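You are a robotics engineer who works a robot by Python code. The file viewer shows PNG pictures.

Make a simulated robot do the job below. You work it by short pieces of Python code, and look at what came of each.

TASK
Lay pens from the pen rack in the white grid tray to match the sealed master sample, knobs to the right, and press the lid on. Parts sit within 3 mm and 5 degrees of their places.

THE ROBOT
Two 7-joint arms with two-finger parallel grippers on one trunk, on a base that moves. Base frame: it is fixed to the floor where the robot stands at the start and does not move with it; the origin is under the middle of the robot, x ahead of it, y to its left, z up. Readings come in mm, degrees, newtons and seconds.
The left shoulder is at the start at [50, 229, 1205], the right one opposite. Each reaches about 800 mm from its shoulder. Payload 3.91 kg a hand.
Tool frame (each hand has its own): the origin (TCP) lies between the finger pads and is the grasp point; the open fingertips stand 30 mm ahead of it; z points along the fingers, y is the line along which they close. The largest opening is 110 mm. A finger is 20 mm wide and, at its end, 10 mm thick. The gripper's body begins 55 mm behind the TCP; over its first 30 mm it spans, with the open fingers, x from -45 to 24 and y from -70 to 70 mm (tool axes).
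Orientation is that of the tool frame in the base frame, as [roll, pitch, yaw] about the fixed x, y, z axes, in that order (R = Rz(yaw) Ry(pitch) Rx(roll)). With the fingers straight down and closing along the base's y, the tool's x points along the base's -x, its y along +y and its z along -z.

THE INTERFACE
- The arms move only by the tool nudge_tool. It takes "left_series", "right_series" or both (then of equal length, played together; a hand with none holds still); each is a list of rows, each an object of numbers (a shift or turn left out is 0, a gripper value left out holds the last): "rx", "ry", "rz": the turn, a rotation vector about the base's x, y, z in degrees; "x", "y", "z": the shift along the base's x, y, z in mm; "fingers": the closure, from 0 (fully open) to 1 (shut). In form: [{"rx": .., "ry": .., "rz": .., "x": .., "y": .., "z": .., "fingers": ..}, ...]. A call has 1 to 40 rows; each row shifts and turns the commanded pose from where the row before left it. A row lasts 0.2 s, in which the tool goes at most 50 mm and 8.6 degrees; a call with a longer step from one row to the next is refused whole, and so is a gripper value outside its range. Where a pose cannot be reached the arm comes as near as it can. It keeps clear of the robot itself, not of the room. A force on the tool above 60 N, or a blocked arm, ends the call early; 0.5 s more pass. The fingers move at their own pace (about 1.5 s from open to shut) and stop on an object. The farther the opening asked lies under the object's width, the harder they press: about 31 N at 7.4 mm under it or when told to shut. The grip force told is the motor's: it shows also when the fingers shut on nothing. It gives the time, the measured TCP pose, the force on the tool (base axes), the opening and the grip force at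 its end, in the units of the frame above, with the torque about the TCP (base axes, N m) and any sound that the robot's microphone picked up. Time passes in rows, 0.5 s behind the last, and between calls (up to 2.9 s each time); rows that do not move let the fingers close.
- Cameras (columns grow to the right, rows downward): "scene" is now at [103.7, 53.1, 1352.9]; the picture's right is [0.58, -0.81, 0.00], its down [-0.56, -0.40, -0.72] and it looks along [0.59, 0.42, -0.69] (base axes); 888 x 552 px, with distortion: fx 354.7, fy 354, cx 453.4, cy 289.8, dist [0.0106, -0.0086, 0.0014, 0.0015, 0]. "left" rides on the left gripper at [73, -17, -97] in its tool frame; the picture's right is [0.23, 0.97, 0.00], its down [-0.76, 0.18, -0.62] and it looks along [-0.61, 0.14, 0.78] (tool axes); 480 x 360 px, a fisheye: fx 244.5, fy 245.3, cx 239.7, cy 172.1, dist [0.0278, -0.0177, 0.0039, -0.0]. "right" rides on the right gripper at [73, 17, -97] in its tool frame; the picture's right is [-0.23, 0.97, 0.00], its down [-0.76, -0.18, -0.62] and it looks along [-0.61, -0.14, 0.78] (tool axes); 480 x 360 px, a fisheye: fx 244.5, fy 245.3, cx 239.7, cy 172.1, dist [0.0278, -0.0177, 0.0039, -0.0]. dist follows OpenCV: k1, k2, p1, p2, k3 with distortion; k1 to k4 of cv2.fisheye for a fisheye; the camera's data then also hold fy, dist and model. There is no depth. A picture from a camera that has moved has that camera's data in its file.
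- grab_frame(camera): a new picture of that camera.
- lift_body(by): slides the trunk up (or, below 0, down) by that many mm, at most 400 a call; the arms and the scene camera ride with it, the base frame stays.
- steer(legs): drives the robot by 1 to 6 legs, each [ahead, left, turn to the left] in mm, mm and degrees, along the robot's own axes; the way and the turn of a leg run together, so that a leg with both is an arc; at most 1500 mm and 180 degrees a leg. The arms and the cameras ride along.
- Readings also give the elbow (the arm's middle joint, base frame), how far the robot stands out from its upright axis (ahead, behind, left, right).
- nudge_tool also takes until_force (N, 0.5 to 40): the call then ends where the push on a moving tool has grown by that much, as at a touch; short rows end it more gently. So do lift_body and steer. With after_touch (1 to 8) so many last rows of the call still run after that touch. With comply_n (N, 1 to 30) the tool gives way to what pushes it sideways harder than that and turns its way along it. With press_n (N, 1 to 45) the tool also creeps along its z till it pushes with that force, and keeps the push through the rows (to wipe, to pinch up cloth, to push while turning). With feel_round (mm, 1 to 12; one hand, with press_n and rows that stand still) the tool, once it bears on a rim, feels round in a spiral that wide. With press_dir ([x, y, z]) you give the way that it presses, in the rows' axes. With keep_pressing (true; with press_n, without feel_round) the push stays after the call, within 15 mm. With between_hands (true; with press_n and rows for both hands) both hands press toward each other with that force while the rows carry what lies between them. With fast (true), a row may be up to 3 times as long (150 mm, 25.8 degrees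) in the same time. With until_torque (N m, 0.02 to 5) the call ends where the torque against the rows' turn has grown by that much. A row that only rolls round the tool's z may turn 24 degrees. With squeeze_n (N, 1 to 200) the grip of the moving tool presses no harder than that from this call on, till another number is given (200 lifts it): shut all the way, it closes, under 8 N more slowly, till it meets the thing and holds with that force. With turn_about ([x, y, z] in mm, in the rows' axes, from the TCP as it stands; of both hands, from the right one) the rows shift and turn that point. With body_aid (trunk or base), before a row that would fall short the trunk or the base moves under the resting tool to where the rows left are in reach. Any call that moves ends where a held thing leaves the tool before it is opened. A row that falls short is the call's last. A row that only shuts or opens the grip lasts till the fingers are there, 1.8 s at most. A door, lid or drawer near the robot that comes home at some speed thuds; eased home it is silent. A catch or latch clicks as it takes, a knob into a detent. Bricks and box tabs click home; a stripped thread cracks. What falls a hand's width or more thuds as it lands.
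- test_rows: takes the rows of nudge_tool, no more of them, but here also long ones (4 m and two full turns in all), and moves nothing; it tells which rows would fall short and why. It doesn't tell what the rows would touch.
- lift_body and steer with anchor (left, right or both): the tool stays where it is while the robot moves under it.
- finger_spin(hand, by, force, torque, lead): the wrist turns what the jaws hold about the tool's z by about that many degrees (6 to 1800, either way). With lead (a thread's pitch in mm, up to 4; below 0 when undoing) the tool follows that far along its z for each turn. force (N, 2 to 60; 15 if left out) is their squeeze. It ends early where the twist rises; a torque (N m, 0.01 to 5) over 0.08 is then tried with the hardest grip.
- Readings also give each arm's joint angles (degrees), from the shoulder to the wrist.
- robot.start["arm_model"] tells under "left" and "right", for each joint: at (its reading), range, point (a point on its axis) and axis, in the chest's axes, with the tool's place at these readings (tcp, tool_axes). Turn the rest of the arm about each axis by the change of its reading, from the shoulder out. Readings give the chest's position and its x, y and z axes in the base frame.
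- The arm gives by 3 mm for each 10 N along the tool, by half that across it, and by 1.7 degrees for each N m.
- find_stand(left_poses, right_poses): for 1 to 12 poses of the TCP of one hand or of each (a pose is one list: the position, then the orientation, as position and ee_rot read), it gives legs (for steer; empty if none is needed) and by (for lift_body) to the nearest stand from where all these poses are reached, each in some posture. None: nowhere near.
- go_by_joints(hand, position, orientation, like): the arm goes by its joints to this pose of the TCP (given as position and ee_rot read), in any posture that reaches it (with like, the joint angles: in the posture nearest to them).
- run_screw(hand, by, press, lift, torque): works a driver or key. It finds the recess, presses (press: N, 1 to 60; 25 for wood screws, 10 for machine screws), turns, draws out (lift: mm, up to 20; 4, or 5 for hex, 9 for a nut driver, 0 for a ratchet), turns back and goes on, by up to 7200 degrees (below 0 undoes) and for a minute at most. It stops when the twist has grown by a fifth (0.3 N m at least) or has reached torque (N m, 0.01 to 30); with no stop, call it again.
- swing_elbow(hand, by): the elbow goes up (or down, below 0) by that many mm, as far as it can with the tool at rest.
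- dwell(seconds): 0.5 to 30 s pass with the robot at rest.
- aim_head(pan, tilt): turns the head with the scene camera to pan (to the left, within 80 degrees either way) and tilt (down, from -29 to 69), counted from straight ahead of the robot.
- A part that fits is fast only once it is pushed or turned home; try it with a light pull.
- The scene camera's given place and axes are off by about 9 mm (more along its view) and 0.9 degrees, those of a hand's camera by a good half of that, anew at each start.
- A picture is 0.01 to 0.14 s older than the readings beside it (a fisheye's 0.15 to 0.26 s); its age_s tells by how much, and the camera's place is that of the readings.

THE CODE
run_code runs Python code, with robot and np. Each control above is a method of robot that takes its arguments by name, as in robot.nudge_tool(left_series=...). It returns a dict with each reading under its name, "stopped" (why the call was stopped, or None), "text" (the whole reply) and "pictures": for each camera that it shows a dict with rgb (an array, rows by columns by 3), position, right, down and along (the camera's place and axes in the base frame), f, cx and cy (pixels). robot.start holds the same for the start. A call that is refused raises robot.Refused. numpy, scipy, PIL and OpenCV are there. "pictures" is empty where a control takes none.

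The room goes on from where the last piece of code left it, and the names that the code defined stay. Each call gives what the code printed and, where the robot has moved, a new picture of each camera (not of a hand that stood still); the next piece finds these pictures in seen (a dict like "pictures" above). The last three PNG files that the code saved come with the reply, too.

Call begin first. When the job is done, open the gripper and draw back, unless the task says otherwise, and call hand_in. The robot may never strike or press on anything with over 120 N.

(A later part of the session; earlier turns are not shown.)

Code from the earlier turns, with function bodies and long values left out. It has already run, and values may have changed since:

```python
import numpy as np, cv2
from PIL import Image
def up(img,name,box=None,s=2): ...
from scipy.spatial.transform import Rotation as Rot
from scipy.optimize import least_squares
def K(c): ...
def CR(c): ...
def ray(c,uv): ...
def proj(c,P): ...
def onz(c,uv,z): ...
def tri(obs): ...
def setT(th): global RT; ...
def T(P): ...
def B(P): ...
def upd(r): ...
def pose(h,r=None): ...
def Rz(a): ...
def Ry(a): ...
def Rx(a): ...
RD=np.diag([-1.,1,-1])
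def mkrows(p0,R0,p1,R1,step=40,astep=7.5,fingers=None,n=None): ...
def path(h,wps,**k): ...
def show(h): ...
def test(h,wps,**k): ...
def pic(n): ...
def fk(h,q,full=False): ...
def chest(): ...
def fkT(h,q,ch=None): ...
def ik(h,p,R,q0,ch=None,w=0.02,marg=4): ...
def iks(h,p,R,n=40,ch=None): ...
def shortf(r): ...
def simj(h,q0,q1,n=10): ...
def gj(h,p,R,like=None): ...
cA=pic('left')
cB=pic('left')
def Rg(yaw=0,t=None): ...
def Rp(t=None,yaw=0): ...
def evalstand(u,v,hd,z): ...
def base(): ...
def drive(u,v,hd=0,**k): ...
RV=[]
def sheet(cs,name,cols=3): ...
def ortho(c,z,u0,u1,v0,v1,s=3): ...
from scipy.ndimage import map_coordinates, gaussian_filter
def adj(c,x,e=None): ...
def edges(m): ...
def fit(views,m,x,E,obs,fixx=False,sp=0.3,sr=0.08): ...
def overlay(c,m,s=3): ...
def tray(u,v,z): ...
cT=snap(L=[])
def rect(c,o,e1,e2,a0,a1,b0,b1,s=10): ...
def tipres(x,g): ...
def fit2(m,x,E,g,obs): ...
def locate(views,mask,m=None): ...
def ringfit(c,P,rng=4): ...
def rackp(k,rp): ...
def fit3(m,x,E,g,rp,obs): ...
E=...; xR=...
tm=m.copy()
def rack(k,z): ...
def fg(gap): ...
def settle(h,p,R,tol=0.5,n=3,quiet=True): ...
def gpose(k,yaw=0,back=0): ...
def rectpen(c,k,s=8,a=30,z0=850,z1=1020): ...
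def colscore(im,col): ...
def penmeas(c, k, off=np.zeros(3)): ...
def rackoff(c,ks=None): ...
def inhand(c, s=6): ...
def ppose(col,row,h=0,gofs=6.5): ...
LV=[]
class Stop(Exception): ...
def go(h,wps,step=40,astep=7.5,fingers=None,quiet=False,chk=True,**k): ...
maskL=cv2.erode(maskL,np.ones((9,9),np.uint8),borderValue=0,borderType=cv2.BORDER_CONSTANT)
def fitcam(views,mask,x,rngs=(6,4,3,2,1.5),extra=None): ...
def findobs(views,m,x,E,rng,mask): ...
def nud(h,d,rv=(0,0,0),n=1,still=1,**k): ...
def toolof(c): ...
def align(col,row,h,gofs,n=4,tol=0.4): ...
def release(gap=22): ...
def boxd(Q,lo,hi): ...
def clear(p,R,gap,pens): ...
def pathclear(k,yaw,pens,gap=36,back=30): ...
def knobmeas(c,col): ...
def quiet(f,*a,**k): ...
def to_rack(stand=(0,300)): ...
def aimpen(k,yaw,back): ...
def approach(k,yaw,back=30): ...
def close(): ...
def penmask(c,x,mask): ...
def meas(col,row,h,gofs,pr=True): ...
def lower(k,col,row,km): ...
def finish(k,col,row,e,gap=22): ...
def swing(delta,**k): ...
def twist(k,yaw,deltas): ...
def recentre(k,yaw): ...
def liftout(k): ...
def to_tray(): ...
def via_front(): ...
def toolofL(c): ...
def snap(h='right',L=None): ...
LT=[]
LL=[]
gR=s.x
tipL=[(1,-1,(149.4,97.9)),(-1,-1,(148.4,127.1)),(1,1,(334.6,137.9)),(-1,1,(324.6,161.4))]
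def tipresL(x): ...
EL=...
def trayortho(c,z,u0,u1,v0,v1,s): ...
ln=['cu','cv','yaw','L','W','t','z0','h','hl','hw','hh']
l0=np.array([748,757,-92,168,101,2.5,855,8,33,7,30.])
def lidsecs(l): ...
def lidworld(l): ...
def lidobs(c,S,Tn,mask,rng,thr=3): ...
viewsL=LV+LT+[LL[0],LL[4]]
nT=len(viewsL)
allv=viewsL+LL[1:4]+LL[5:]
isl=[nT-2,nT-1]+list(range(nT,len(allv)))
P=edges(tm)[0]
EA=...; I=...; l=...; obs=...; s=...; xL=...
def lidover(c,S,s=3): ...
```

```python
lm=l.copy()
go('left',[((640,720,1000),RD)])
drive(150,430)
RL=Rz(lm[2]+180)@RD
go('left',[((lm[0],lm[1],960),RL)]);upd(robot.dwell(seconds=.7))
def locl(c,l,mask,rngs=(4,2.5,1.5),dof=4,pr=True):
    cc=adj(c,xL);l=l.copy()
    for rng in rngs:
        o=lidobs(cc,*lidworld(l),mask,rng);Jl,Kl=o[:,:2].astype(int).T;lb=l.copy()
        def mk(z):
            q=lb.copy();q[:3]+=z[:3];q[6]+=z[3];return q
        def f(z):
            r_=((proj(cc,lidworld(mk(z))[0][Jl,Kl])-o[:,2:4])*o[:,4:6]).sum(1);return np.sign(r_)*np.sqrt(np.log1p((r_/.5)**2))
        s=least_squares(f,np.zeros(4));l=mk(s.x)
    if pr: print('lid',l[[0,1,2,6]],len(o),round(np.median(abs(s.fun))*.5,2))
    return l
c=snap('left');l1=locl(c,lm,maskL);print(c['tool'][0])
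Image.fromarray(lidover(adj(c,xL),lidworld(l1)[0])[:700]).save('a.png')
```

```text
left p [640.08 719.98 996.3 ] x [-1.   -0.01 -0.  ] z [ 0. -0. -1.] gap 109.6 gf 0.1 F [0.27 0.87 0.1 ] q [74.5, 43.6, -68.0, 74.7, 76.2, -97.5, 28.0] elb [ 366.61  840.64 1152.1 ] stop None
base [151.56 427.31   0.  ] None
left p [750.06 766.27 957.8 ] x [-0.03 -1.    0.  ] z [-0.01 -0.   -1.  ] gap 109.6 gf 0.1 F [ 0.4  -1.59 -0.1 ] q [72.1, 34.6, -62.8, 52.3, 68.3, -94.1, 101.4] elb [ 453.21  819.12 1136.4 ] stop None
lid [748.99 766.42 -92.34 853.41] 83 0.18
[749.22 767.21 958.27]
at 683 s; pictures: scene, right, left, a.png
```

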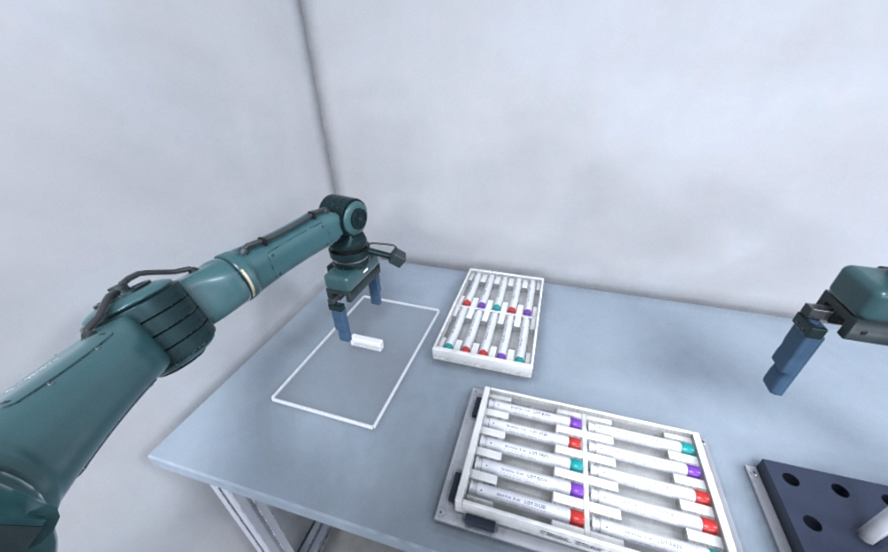

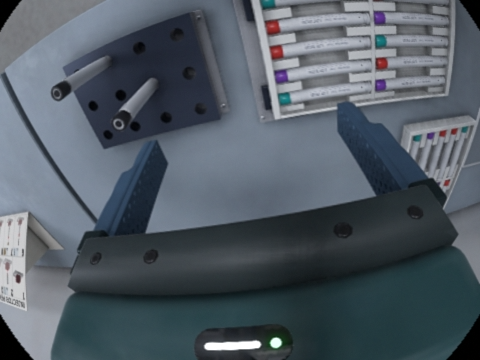

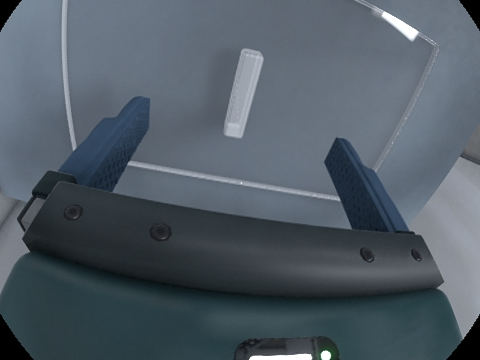

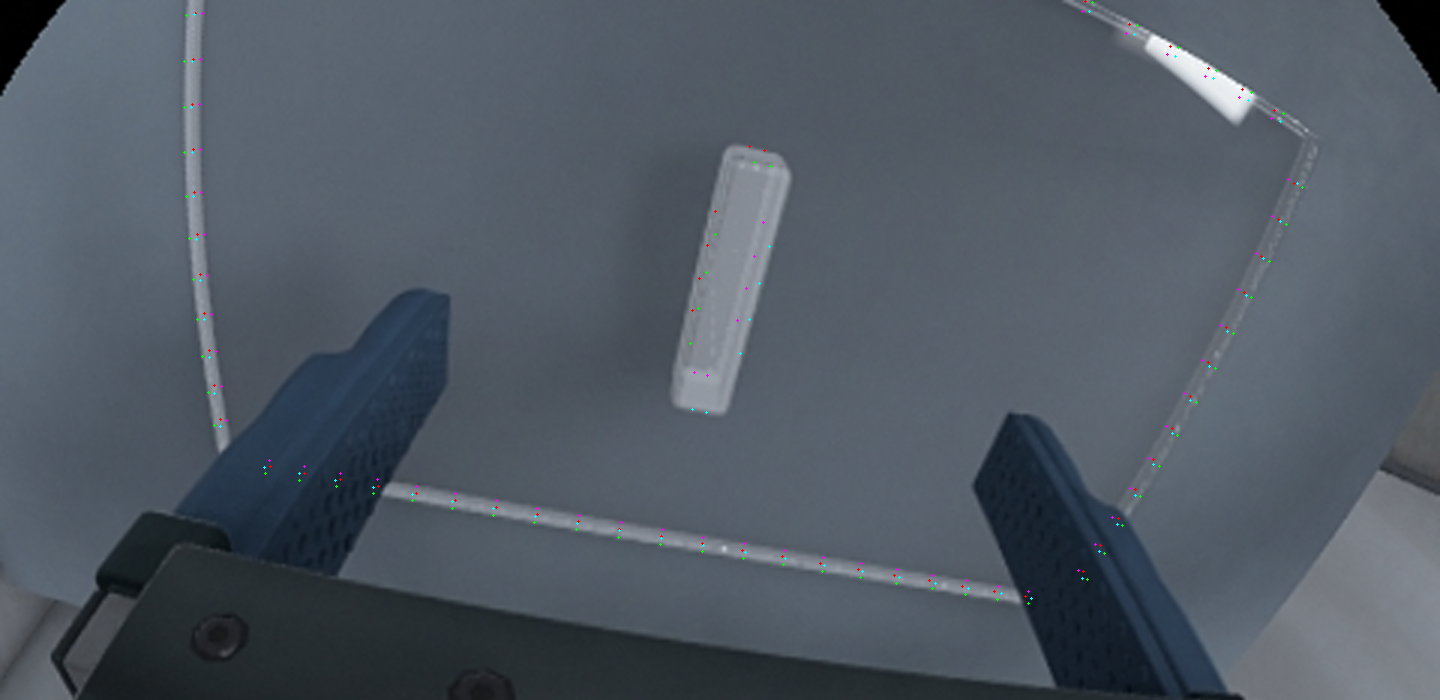

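```python
def lidalign(z,n=3,mask=None):
    for i in range(n):
        c=snap('left');l1=locl(c,lm,maskL if mask is None else mask);p,R=c['tool']
        e=np.array([l1[0],l1[1],z+l1[6]-lm[6]])-p;rv=Rot.from_matrix(Rz(l1[2]+180)@RD@R.T).as_rotvec(degrees=True);print('  err',e,rv)
        if np.abs(e[:2]).max()<.7 and np.abs(rv).max()<.3: break
        nud('left',e*.9,rv*.7,still=3)
    return c,e
maskLn=maskL.copy();maskLn[95:,135:310]=0
go('left',[((lm[0],lm[1],920),RL)],step=10,fingers=fg(32));upd(robot.dwell(seconds=1.5))
c,e=lidalign(920,mask=maskLn)
r=nud('left',(0,0,-20),n=5,still=2,until_force=3);show('left')
if not r['stopped']:
    r=nud('left',(0,0,-14),n=14,still=0,until_force=3);show('left')
upd(robot.dwell(seconds=.5));c=snap('left');print(c['tool'][0]);up(c['rgb'],'a.png',(0,0,480,240),3)
```

```text
left p [748.49 765.42 922.9 ] x [-0.04 -1.    0.  ] z [-0. -0. -1.] gap 31.3 gf 0.1 F [0.53 0.21 0.  ] q [68.9, 33.6, -62.9, 50.3, 67.1, -89.9, 100.2] elb [ 450.56  814.28 1119.7 ] stop None
lid [750.39 766.27 -92.24 852.26] 49 0.17
  err [ 0.24 -0.8  -1.97] [0.1  0.02 0.18]
lid [748.92 764.94 -92.17 853.97] 46 0.13
  err [-0.03 -0.82 -0.05] [ 0.04 -0.06 -0.32]
lid [749.39 764.64 -92.06 853.03] 47 0.2
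  err [ 0.22  0.61 -0.  ] [0.09 0.05 0.34]
left p [750.47 766.2  899.7 ] x [-0.03 -1.   -0.01] z [-0.    0.01 -1.  ] gap 31.3 gf 0.1 F [ 0.25  0.33 -0.2 ] q [67.2, 32.3, -63.0, 48.0, 66.0, -87.5, 99.9] elb [ 454.56  806.43 1111.5 ] stop None
left p [749.05 764.96 889.  ] x [-0.03 -1.   -0.01] z [-0.    0.01 -1.  ] gap 31.3 gf 0.0 F [-0.6   0.37  0.3 ] q [66.3, 31.7, -63.0, 46.8, 65.6, -86.3, 99.4] elb [ 453.1   802.81 1110.1 ] stop stopped in row 14 (left hand): the force on the tool changed by as much as was asked; the commanded pose now lies on the row's line, as far along as the tool got
[749.31 764.2  888.71]
at 694 s; pictures: scene, left, a.png
```

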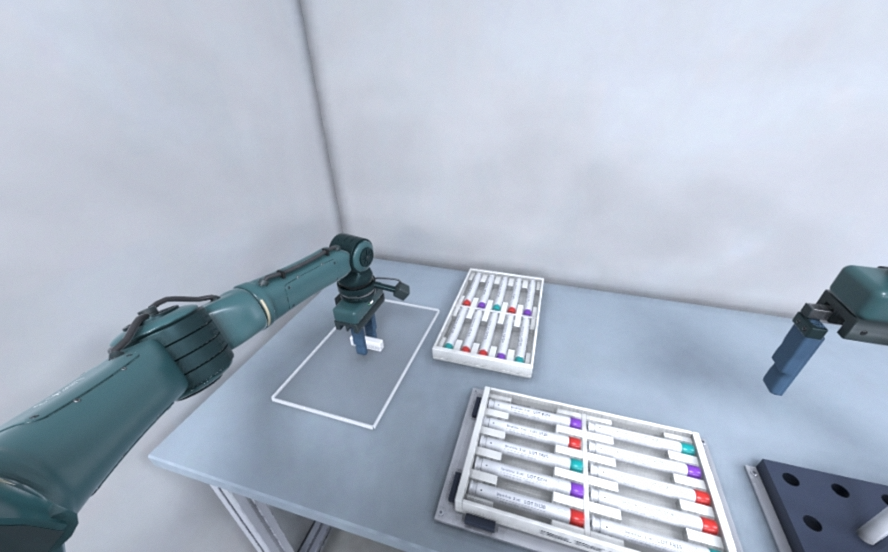

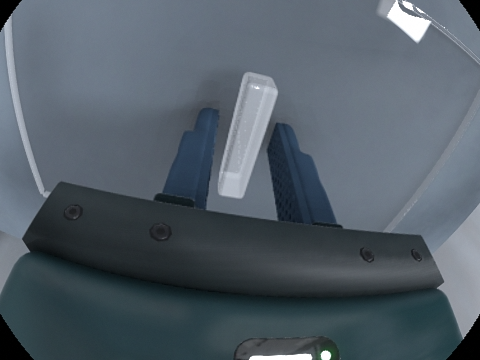

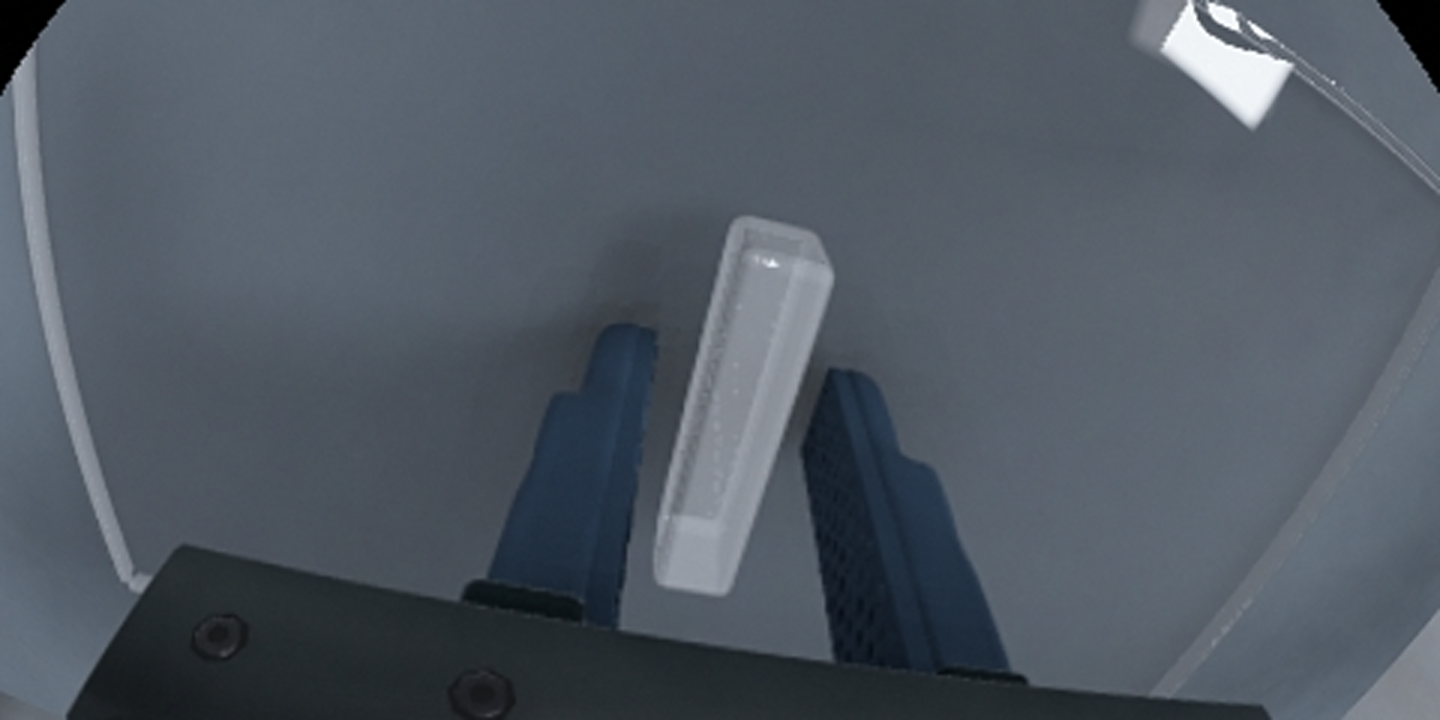

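```python
p,R=c['tool'];rv=Rot.from_matrix(Rz(lm[2]+180)@RD@R.T).as_rotvec(degrees=True);print(rv)
nud('left',(0,.5,1.2),rv*.7,still=3);show('left')
r=upd(robot.nudge_tool(left_series=[{'fingers':1.0},{'x':0.},{'x':0.},{'x':0.}],squeeze_n=200));show('left');print(r['left_wrist_torque'])
maskLh=maskL.copy();cv2.fillPoly(maskLh,[np.array([(205,100),(232,105),(215,215),(165,205),(180,135)]),np.array([(258,112),(290,118),(335,230),(255,225)])],0)
cg=snap('left');lg=locl(cg,lm,maskLh);print(cg['tool'][0])
r=nud('left',(0,0,20),n=10,still=3,until_force=15);show('left')
r=nud('left',(0,0,55),n=5,still=4);show('left');print(r['left_wrist_torque'])
ch_=snap('left')
up(np.vstack([cg['rgb'][:240],ch_['rgb'][:240]]),'a.png',s=2.5)
```

```text
[-0.28 -0.03 -0.31]
left p [750.01 766.4  890.1 ] x [-0.04 -1.    0.  ] z [ 0. -0. -1.] gap 31.3 gf 0.1 F [ 0.39  0.16 -0.2 ] q [66.3, 32.0, -62.7, 47.1, 66.0, -86.3, 98.7] elb [ 451.21  802.98 1107.8 ] stop None
left p [750.06 766.27 890.1 ] x [-0.04 -1.    0.  ] z [ 0. -0. -1.] gap 15.3 gf 30.9 F [ 0.06 -0.35  1.3 ] q [66.3, 32.0, -62.7, 47.1, 66.0, -86.3, 98.7] elb [ 451.21  802.98 1107.8 ] stop None
[0.03, 0.0, 0.02]
lid [747.76 766.36 -92.08 853.95] 48 0.3
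[748.42 766.21 890.12]
left p [750.13 764.93 909.9 ] x [-0.04 -1.    0.  ] z [ 0. -0. -1.] gap 15.3 gf 30.7 F [-0.68  0.19 -1.1 ] q [67.5, 33.0, -62.0, 49.3, 66.1, -88.8, 99.6] elb [ 452.57  809.37 1114.6 ] stop None
left p [749.36 765.16 965.3 ] x [-0.04 -1.    0.  ] z [ 0. -0. -1.] gap 15.3 gf 31.3 F [-0.43  0.51 -1.8 ] q [71.6, 34.7, -60.2, 53.6, 66.6, -95.7, 101.4] elb [ 453.22  818.13 1134.2 ] stop None
[0.01, -0.02, 0.0]
at 701 s; pictures: scene, left, a.png
```

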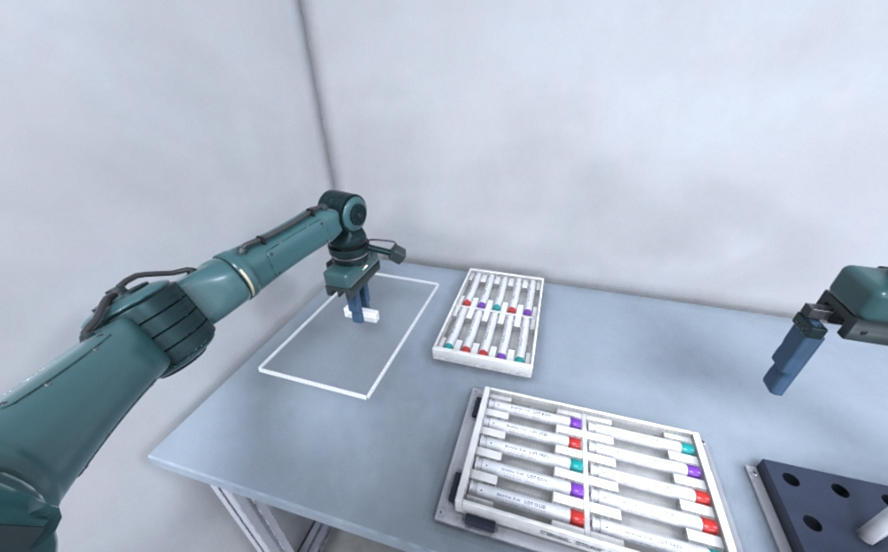

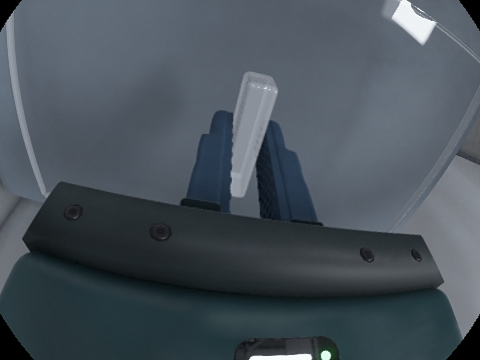

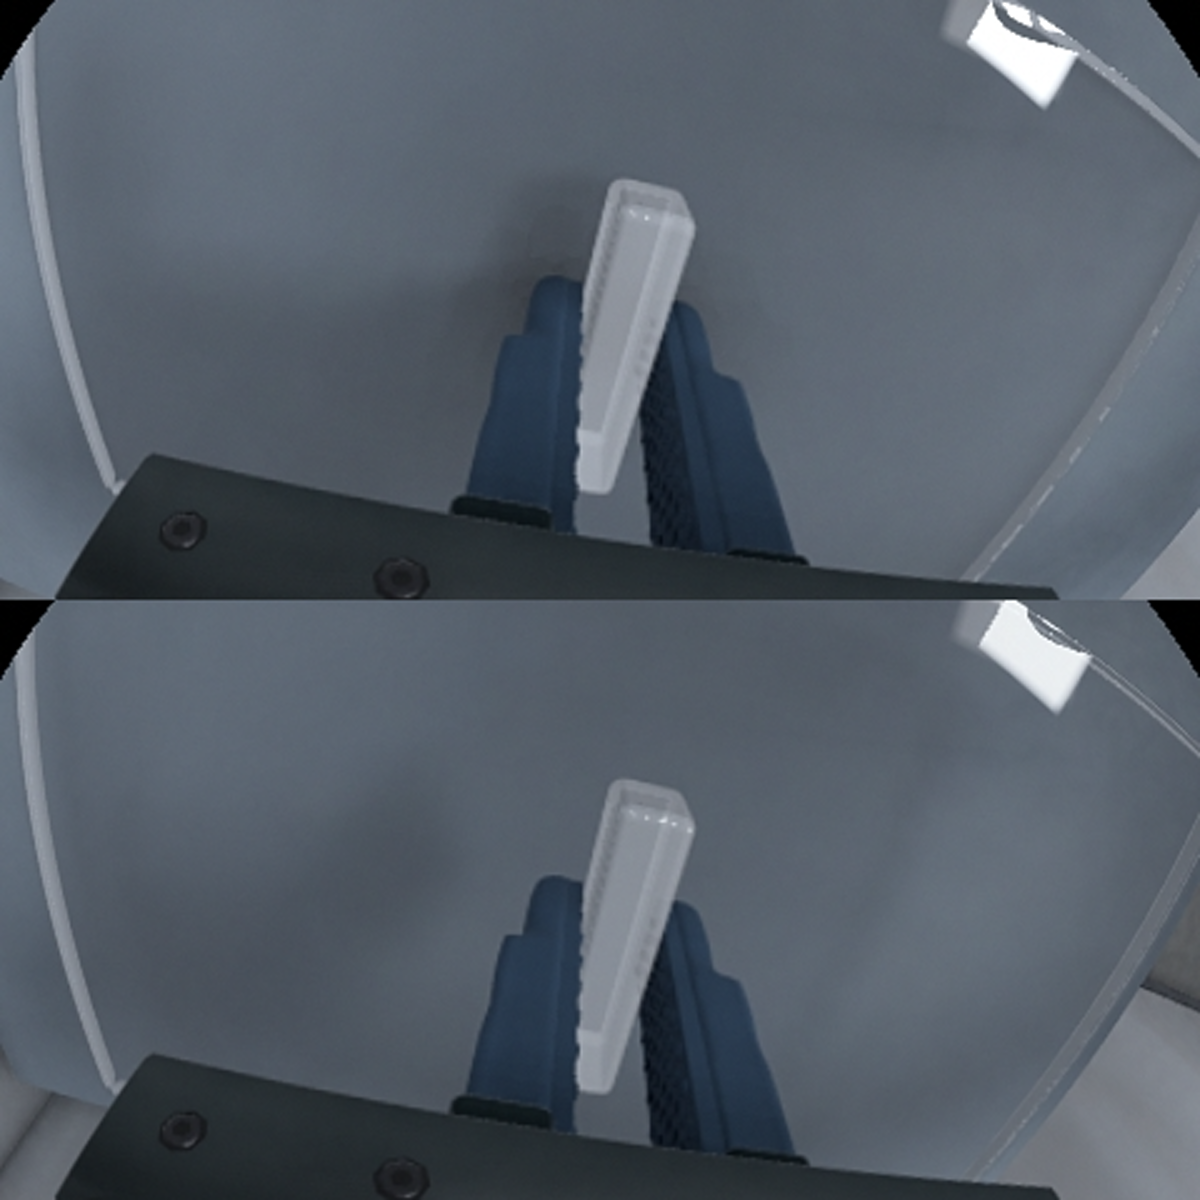

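```python
p,R=cg['tool'];LIDp=R.T@(np.array([lg[0],lg[1],lg[6]])-p);LIDR=R.T@Rz(lg[2]+180);print(LIDp,Rot.from_matrix(LIDR@RD).as_rotvec(degrees=True))
def lidtool(h,m=None):
    m=tm if m is None else m
    R=Rz(m[2])@LIDR.T;return np.array([m[0],m[1],m[10]+h])-R@LIDp,R
go('right',[((560,60,1130),RD)])
p,R=lidtool(25)
go('left',[((660,560,975),Rz(45)@RD),(p+[0,0,25],R)],step=25,astep=5);go('left',[(p,R)],step=8,until_force=4)
upd(robot.dwell(seconds=.7))
def trayL(c):
    mk=penmask(c,xL,maskLh);cv2.fillPoly(mk,[np.array([(238,66),(282,76),(284,100),(250,205),(226,200)])],0)
    m=tm.copy();Z=np.zeros((1,6));cc=adj(c,xL)
    for rng in(3,2,1.5):
        obs=findobs([c],m,xL,Z,rng,mk);J=obs[:,1].astype(int);H=edges(m)[2];obs=obs[H[J]==14];J=obs[:,1].astype(int);mb=m.copy()
        def mkm(z):
            q=mb.copy();q[:3]+=z[:3];q[[5,10,12]]+=z[3];return q
        def f(z):
            r_=((proj(cc,edges(mkm(z))[0][J])-obs[:,2:4])*obs[:,4:6]).sum(1);return np.sign(r_)*np.sqrt(np.log1p((r_/.5)**2))
        s=least_squares(f,np.zeros(4));m=mkm(s.x)
    print('tray off',(m-tm)[[0,1,2,5]],len(obs),round(np.median(abs(s.fun))*.5,2));return m
c=snap('left');mm=trayL(c);pt,Rt=lidtool(25,mm);print(pt-c['tool'][0],Rot.from_matrix(Rt@c['tool'][1].T).as_rotvec(degrees=True))
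Image.fromarray(overlay(adj(c,xL),mm,3)[:750]).save('a.png')
```

```text
[-0.13  0.69 36.17] [-0.03 -0.01 -0.43]
right p [ 560.3    61.26 1130.2 ] x [-1.  0. -0.] z [ 0.    0.01 -1.  ] gap 110.1 gf 0.0 F [ 0.55 -1.    0.2 ] q [115.6, 71.2, -100.3, 105.0, 101.7, -101.2, 34.5] elb [ 308.91  -88.3  1256.  ] stop None
left p [581.54 339.58 972.1 ] x [-1.    0.03 -0.  ] z [ 0.   -0.01 -1.  ] gap 15.3 gf 30.9 F [-0.58 -0.08 -2.1 ] q [71.8, -2.3, -75.6, 78.4, 68.7, -100.0, 75.1] elb [ 492.78  622.21 1115.7 ] stop None
left p [582.46 340.7  946.9 ] x [-1.    0.02 -0.  ] z [ 0. -0. -1.] gap 15.3 gf 31.3 F [ 0.75  0.22 -2.  ] q [69.9, -2.1, -78.1, 77.1, 67.4, -97.2, 74.5] elb [ 491.47  623.22 1108.1 ] stop None
tray off [-1.45  0.75  0.05  0.4 ] 34 0.07
[-0.91 -0.51  0.93] [-0.08 -0.   -0.28]
at 708 s; pictures: scene, right, left, a.png
```

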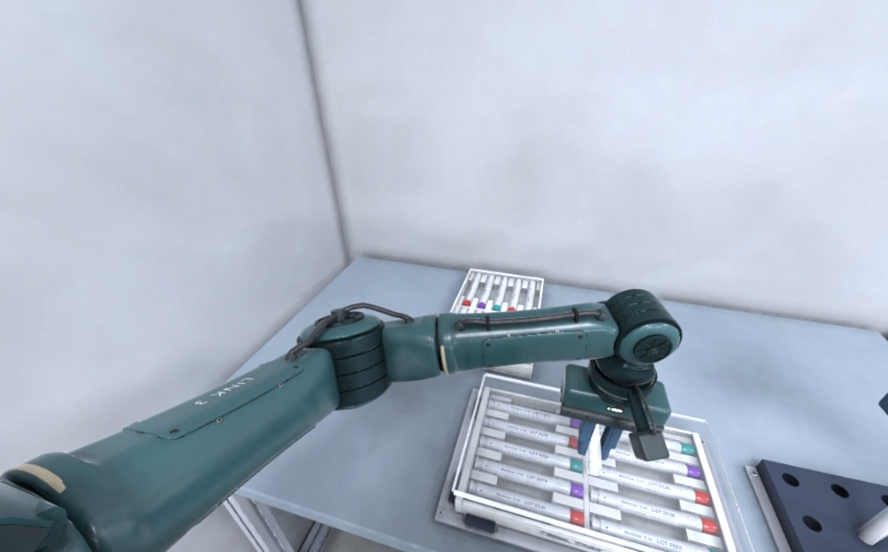

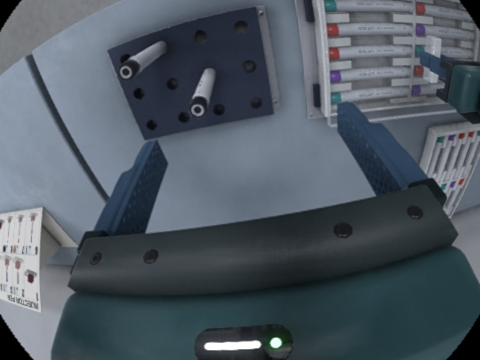

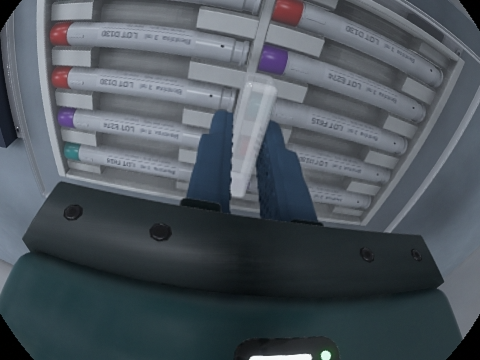

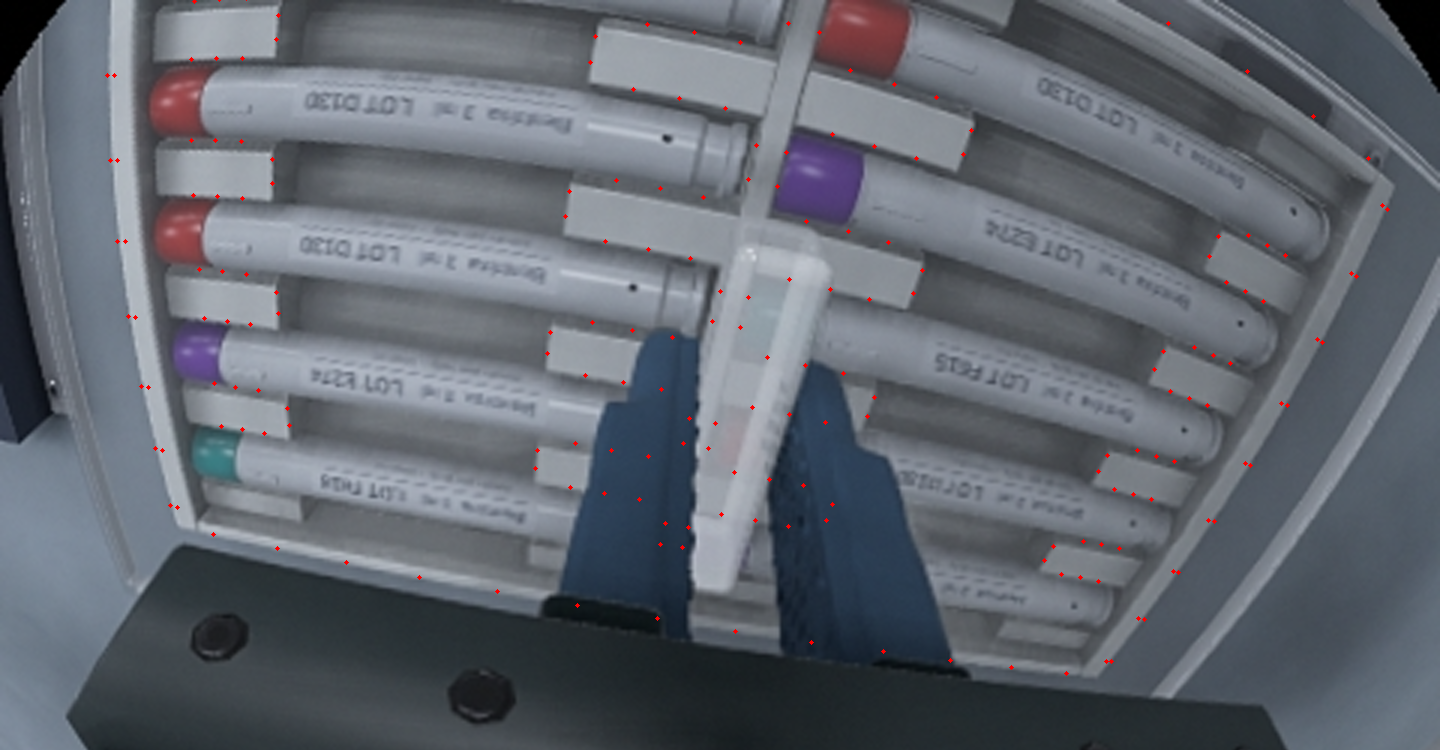

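```python
def lidmeas(h):
    c=snap('left');mm=trayL(c);pt,Rt=lidtool(h,mm);e=pt-c['tool'][0];rv=Rot.from_matrix(Rt@c['tool'][1].T).as_rotvec(degrees=True);print('  err',e,rv);return c,mm,e,rv
def lidal(h,n=4):
    for i in range(n+1):
        c,mm,e,rv=lidmeas(h)
        if (np.abs(e[:2]).max()<.5 and abs(rv[2])<.17 and np.abs(rv[:2]).max()<.3) or i==n: break
        nud('left',e*[.8,.8,.5],rv*.6,still=4)
    return c,mm,e,rv
r=nud('left',(-.8,-.4,-19),(0,0,-.2),n=10,still=4,until_force=3);show('left')
go('right',[((570,130,1080),Rz(90)@RD),((582,165,965),Rz(90)@RD)],step=20);upd(robot.dwell(seconds=1))
c,mm,e,rv=lidal(5)
cr=snap('right');up(cr['rgb'],'a.png',(60,20,420,200),4)
```

```text
left p [580.31 340.   929.  ] x [-1.    0.03 -0.  ] z [ 0.  0. -1.] gap 15.3 gf 31.1 F [ 0.22  0.01 -1.8 ] q [68.2, -2.0, -79.3, 76.4, 66.0, -95.4, 73.5] elb [ 489.48  626.92 1094.8 ] stop None
right p [579.91 162.54 964.5 ] x [-0.01 -1.    0.  ] z [ 0. -0. -1.] gap 110.1 gf 0.0 F [ 0.54 -0.02  0.  ] q [95.3, 57.4, -106.4, 109.2, 88.7, -77.9, -38.3] elb [ 379.31  -54.03 1219.2 ] stop None
tray off [-1.03 -0.35  0.08 -0.79] 34 0.09
  err [ 0.07 -0.49  0.15] [-0.18 -0.03  0.2 ]
tray off [-0.6   0.31  0.02  0.62] 31 0.11
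  err [-0.13  0.64 -0.41] [-0.19  0.11  0.22]
tray off [-0.63  0.27  0.02  0.74] 31 0.1
  err [-0.18  0.49 -0.29] [-0.19  0.1   0.21]
tray off [-1.36  0.15 -0.02  0.75] 34 0.13
  err [-0.09 -0.59  0.36] [-0.19 -0.01 -0.32]
tray off [-0.82 -0.9   0.02 -0.38] 31 0.07
  err [ 1.05 -0.33  0.38] [-0.1   0.13 -0.28]
at 721 s; pictures: scene, right, left, a.png
```

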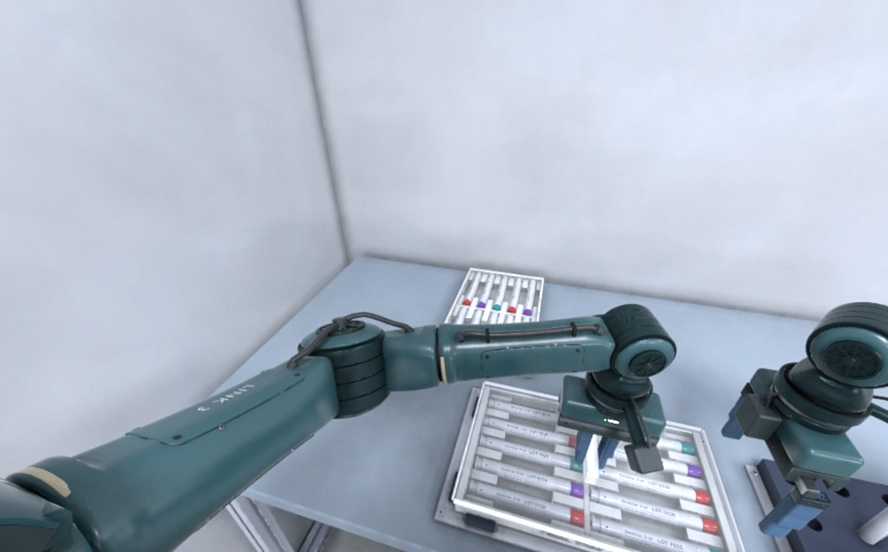

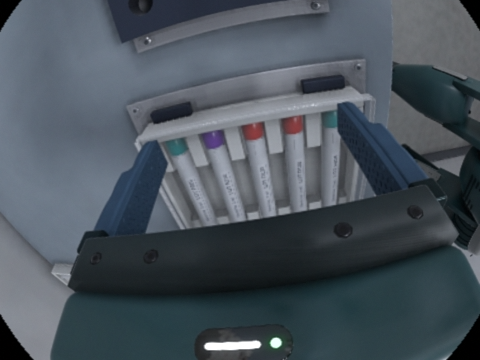

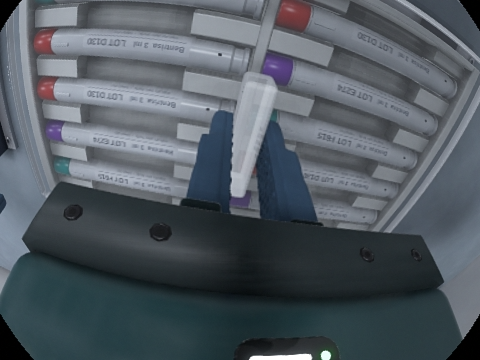

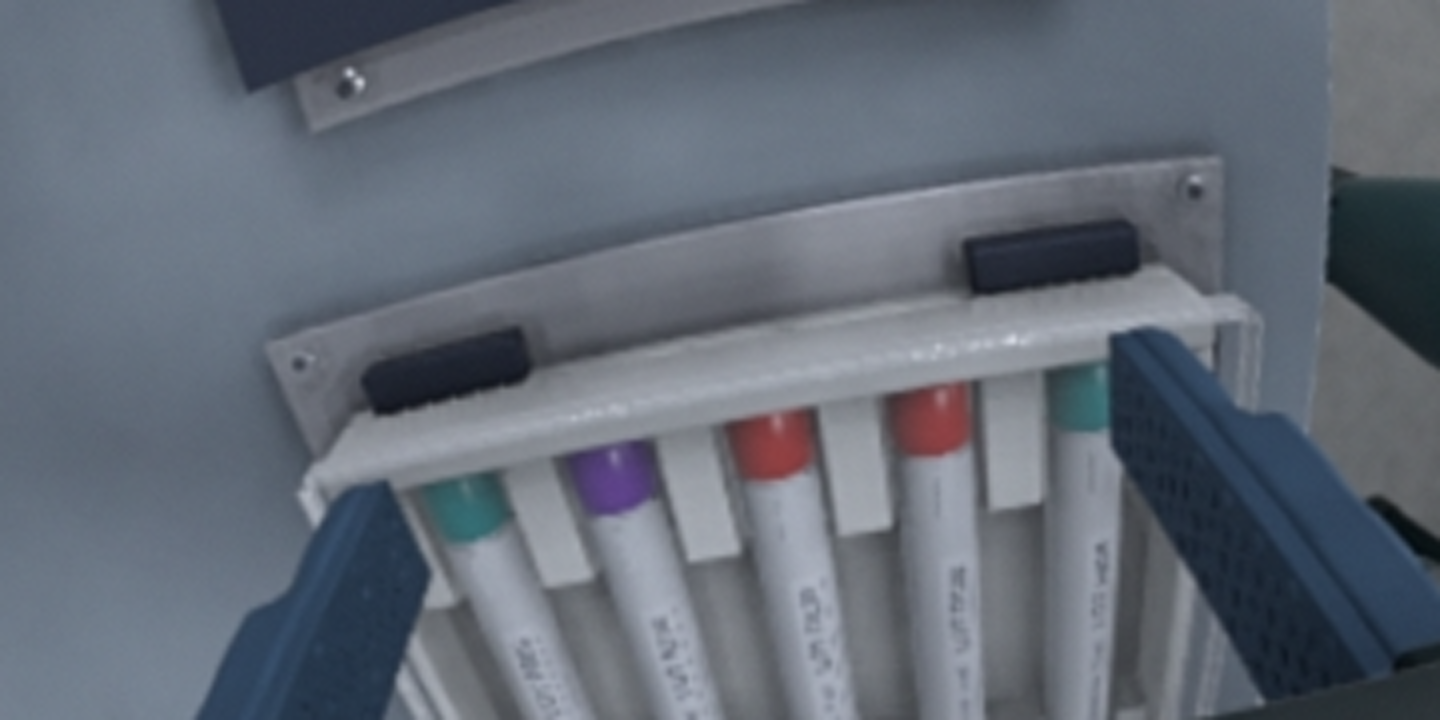

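```python
upd(robot.nudge_tool(right_series=[{'fingers':.97},{'x':0.},{'x':0.}]));upd(robot.dwell(seconds=1))
cr=snap('right');cc=adj(cr,xR)
def corners(cc,zs=(886,893)):
    ims=[]
    for z in zs:
        ims+=[trayortho(cc,z,80,115,-180,-110,10),trayortho(cc,z,-115,-80,-180,-110,10)]
    return ims
sheet(corners(cc),'a.png',2);up(cr['rgb'],'b.png',(60,20,420,240),4)
```

```text
at 727 s; pictures: scene, right, a.png, b.png
```

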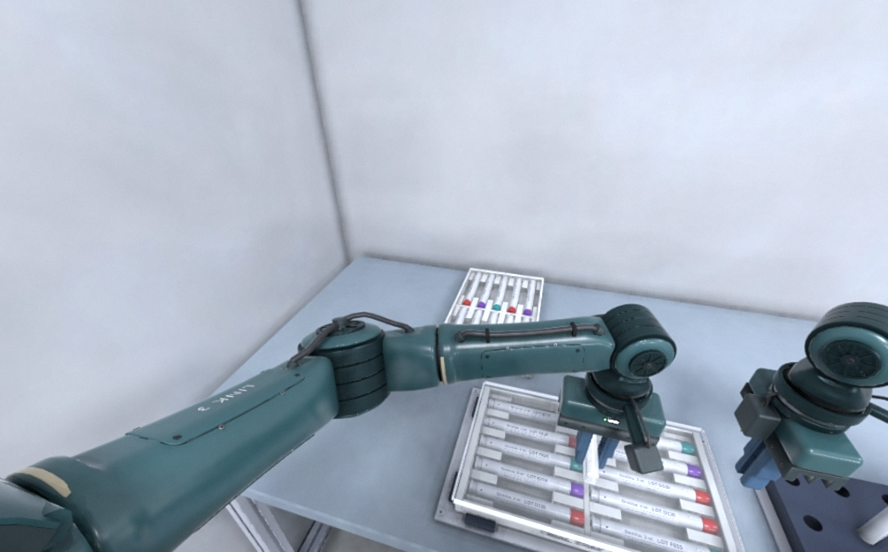

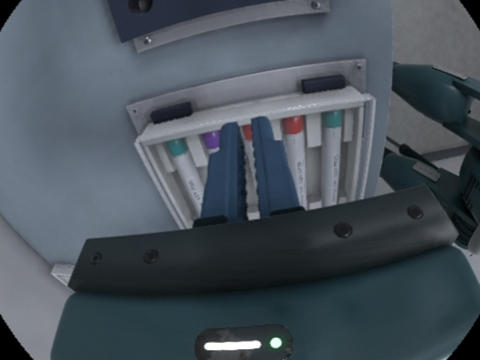

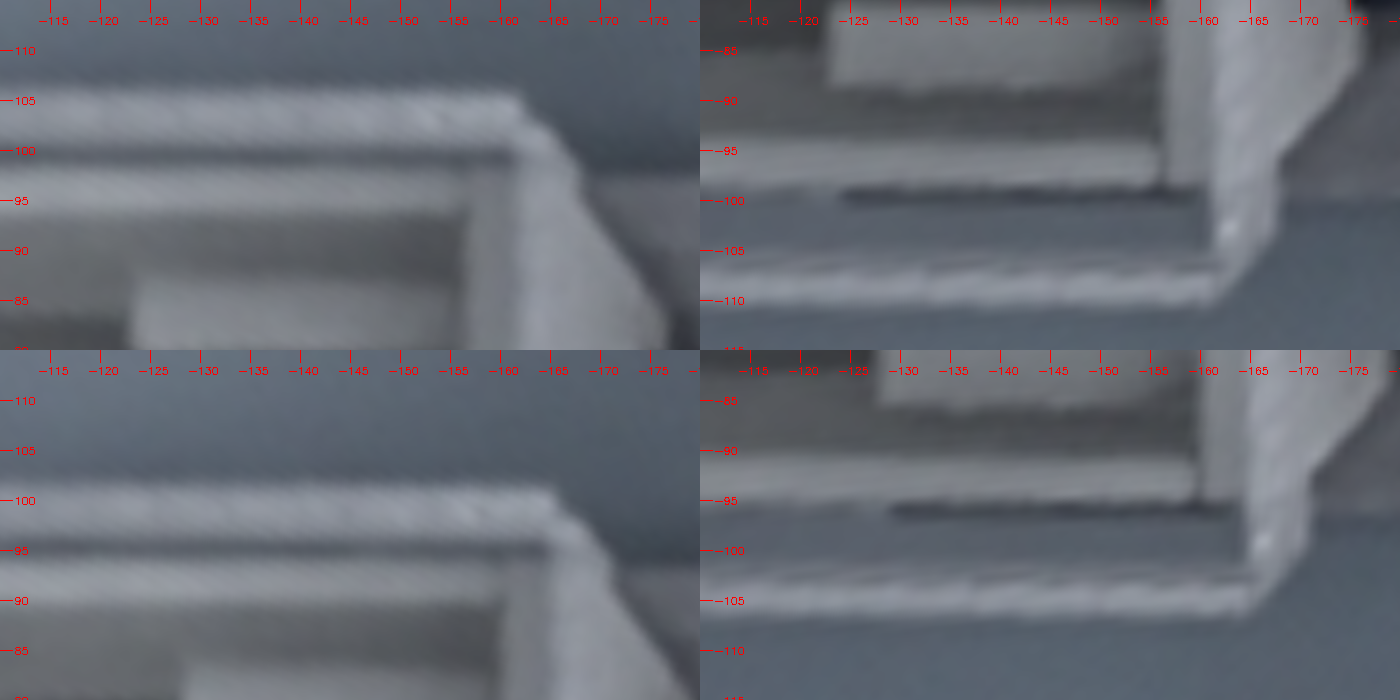

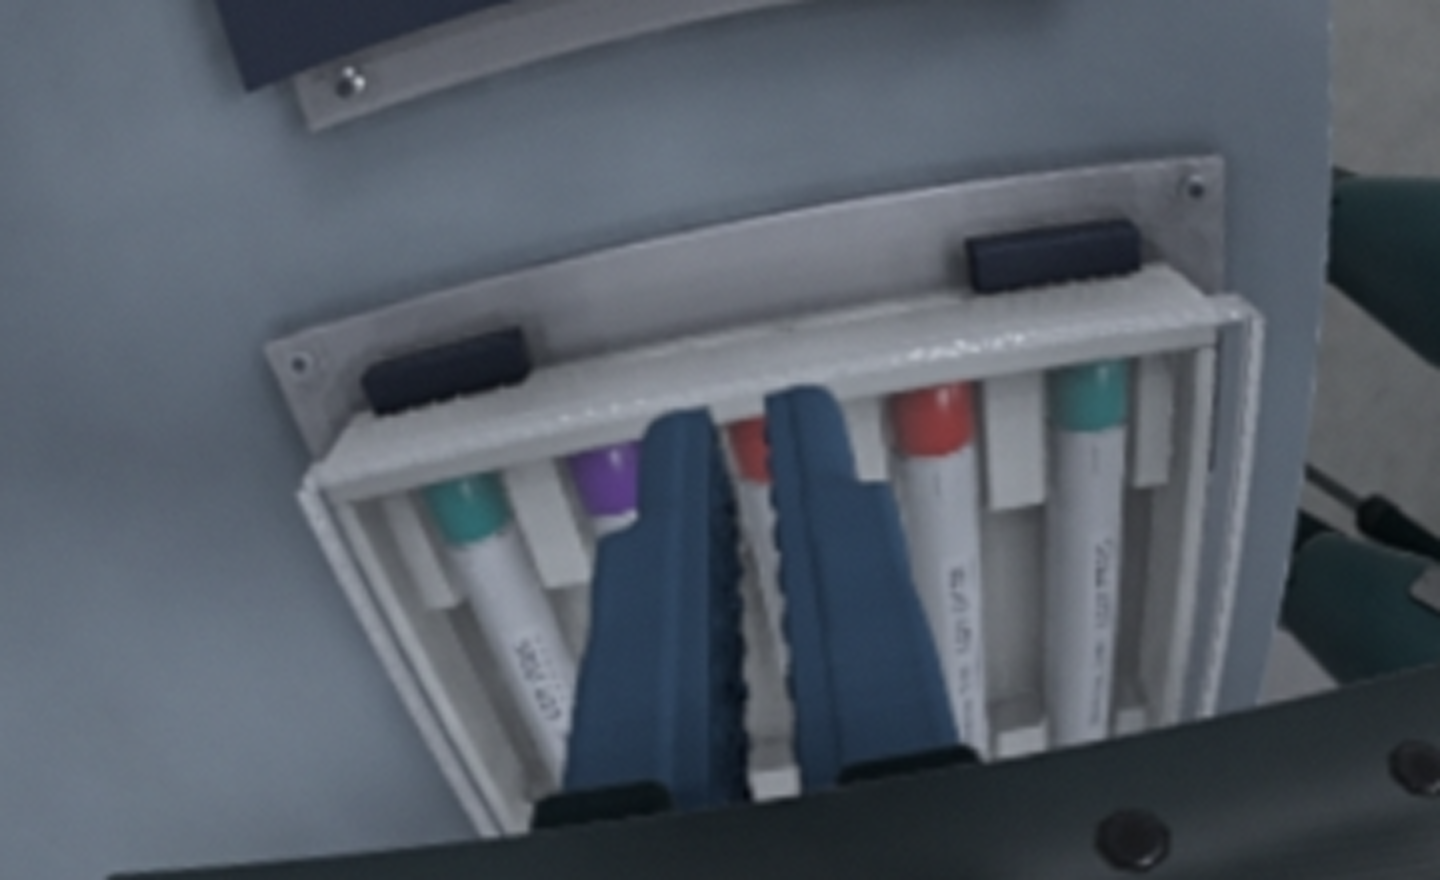

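```python
c,mm,e,rv=lidmeas(5)
def anchor(cc,mm):
    # move the camera so that the tray as it saw it coincides with the model tm
    Rm=Rz(tm[2]-mm[2]);d=dict(cc);d['position']=B(Rm@(T(cc['position'])-[mm[0],mm[1],mm[5]])+[tm[0],tm[1],tm[5]])
    for k in('right','down','along'): d[k]=Rm@cc[k]
    return d
cl_=anchor(adj(c,xL),mm)
ims=[]
for z in(886,893): ims+=[trayortho(cl_,z,-115,-70,90,180,8),trayortho(cl_,z,-20,25,-185,-95,8)]
sheet(ims,'a.png',2)
```

```text
tray off [-0.92 -0.88  0.02 -0.44] 31 0.08
  err [ 0.95 -0.31  0.32] [-0.11  0.13 -0.28]
at 727 s; pictures: a.png
```

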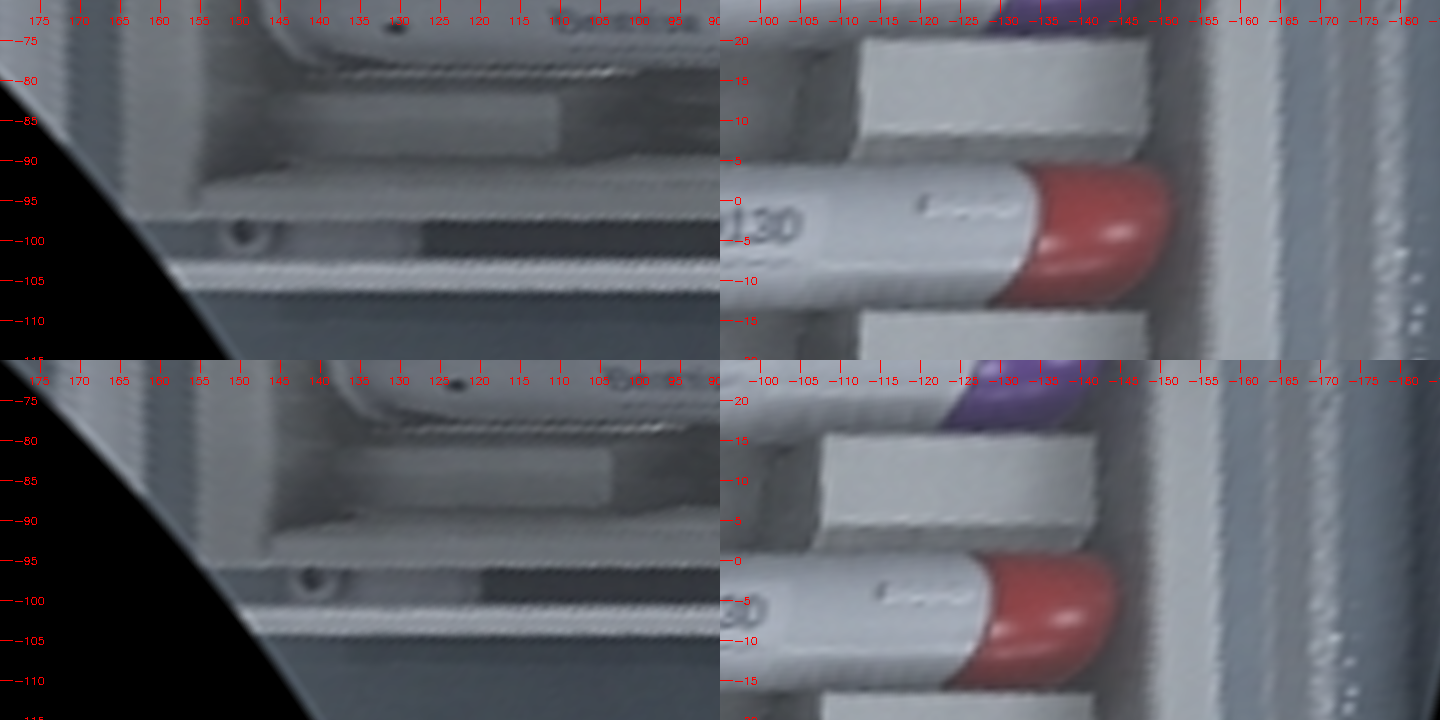

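```python
def prof(cc,z,v0,v1,u0,u1):
    im=rect(cc,tray(0,0,z),-Rz(tm[2])[:,1],Rz(tm[2])[:,0],-v1,-v0,u0,u1,10).astype(float)[...,0].mean(1);us=u1-np.arange(len(im))/10
    g_=np.gradient(gaussian_filter(im,3))*10;from scipy.signal import find_peaks
    pk=find_peaks(abs(g_),height=5)[0];return [(round(float(us[k]),1),int(g_[k])) for k in pk]
def gaps():
    c,mm,e,rv=lidmeas(5);cl_=anchor(adj(c,xL),mm);cr=snap('right');cc=adj(cr,xR)
    print('R back ',prof(cc,886,-150,-120,90,112));print('R front',prof(cc,886,-122,-105,-114,-90));print('L front',prof(cl_,886,95,120,-112,-90))
    sheet(corners(cc,(886,))+[cv2.resize(trayortho(cl_,886,-115,-70,90,180,8),(700,350)),cv2.resize(trayortho(cl_,886,-20,25,-185,-95,8),(700,350))],'a.png',2)
    return e,rv
gaps();nud('left',(2.2,0,0),still=5);gaps()
```

```text
tray off [-0.91 -0.89  0.02 -0.48] 31 0.09
  err [ 0.95 -0.33  0.28] [-0.11  0.13 -0.29]
R back  [(105.9, 28), (100.6, -25), (98.2, 26), (93.8, -21)]
R front [(-93.9, 21), (-98.5, -23), (-104.9, 11), (-107.4, 19), (-110.3, -30)]
L front [(-90.9, 15), (-93.6, 6), (-96.3, 8), (-97.5, -61), (-102.4, 69), (-104.2, -15), (-106.3, -80), (-107.7, 8), (-110.3, 5)]
tray off [-1.07 -0.14 -0.01  1.08] 32 0.1
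  err [-1.19 -0.61  0.4 ] [0.29 0.16 0.21]
R back  [(107.7, 28), (102.0, -24), (98.5, 26), (93.9, -21)]
R front [(-93.8, 18), (-98.5, -21), (-104.1, 11), (-106.2, -6), (-108.3, 6), (-110.1, -12)]
L front [(-90.8, 13), (-96.4, 10), (-97.5, -67), (-99.1, 75), (-100.9, -17), (-103.0, -95), (-104.3, 37), (-105.4, -36), (-106.7, 8), (-109.8, 6)]
at 729 s; pictures: scene, right, a.png
```

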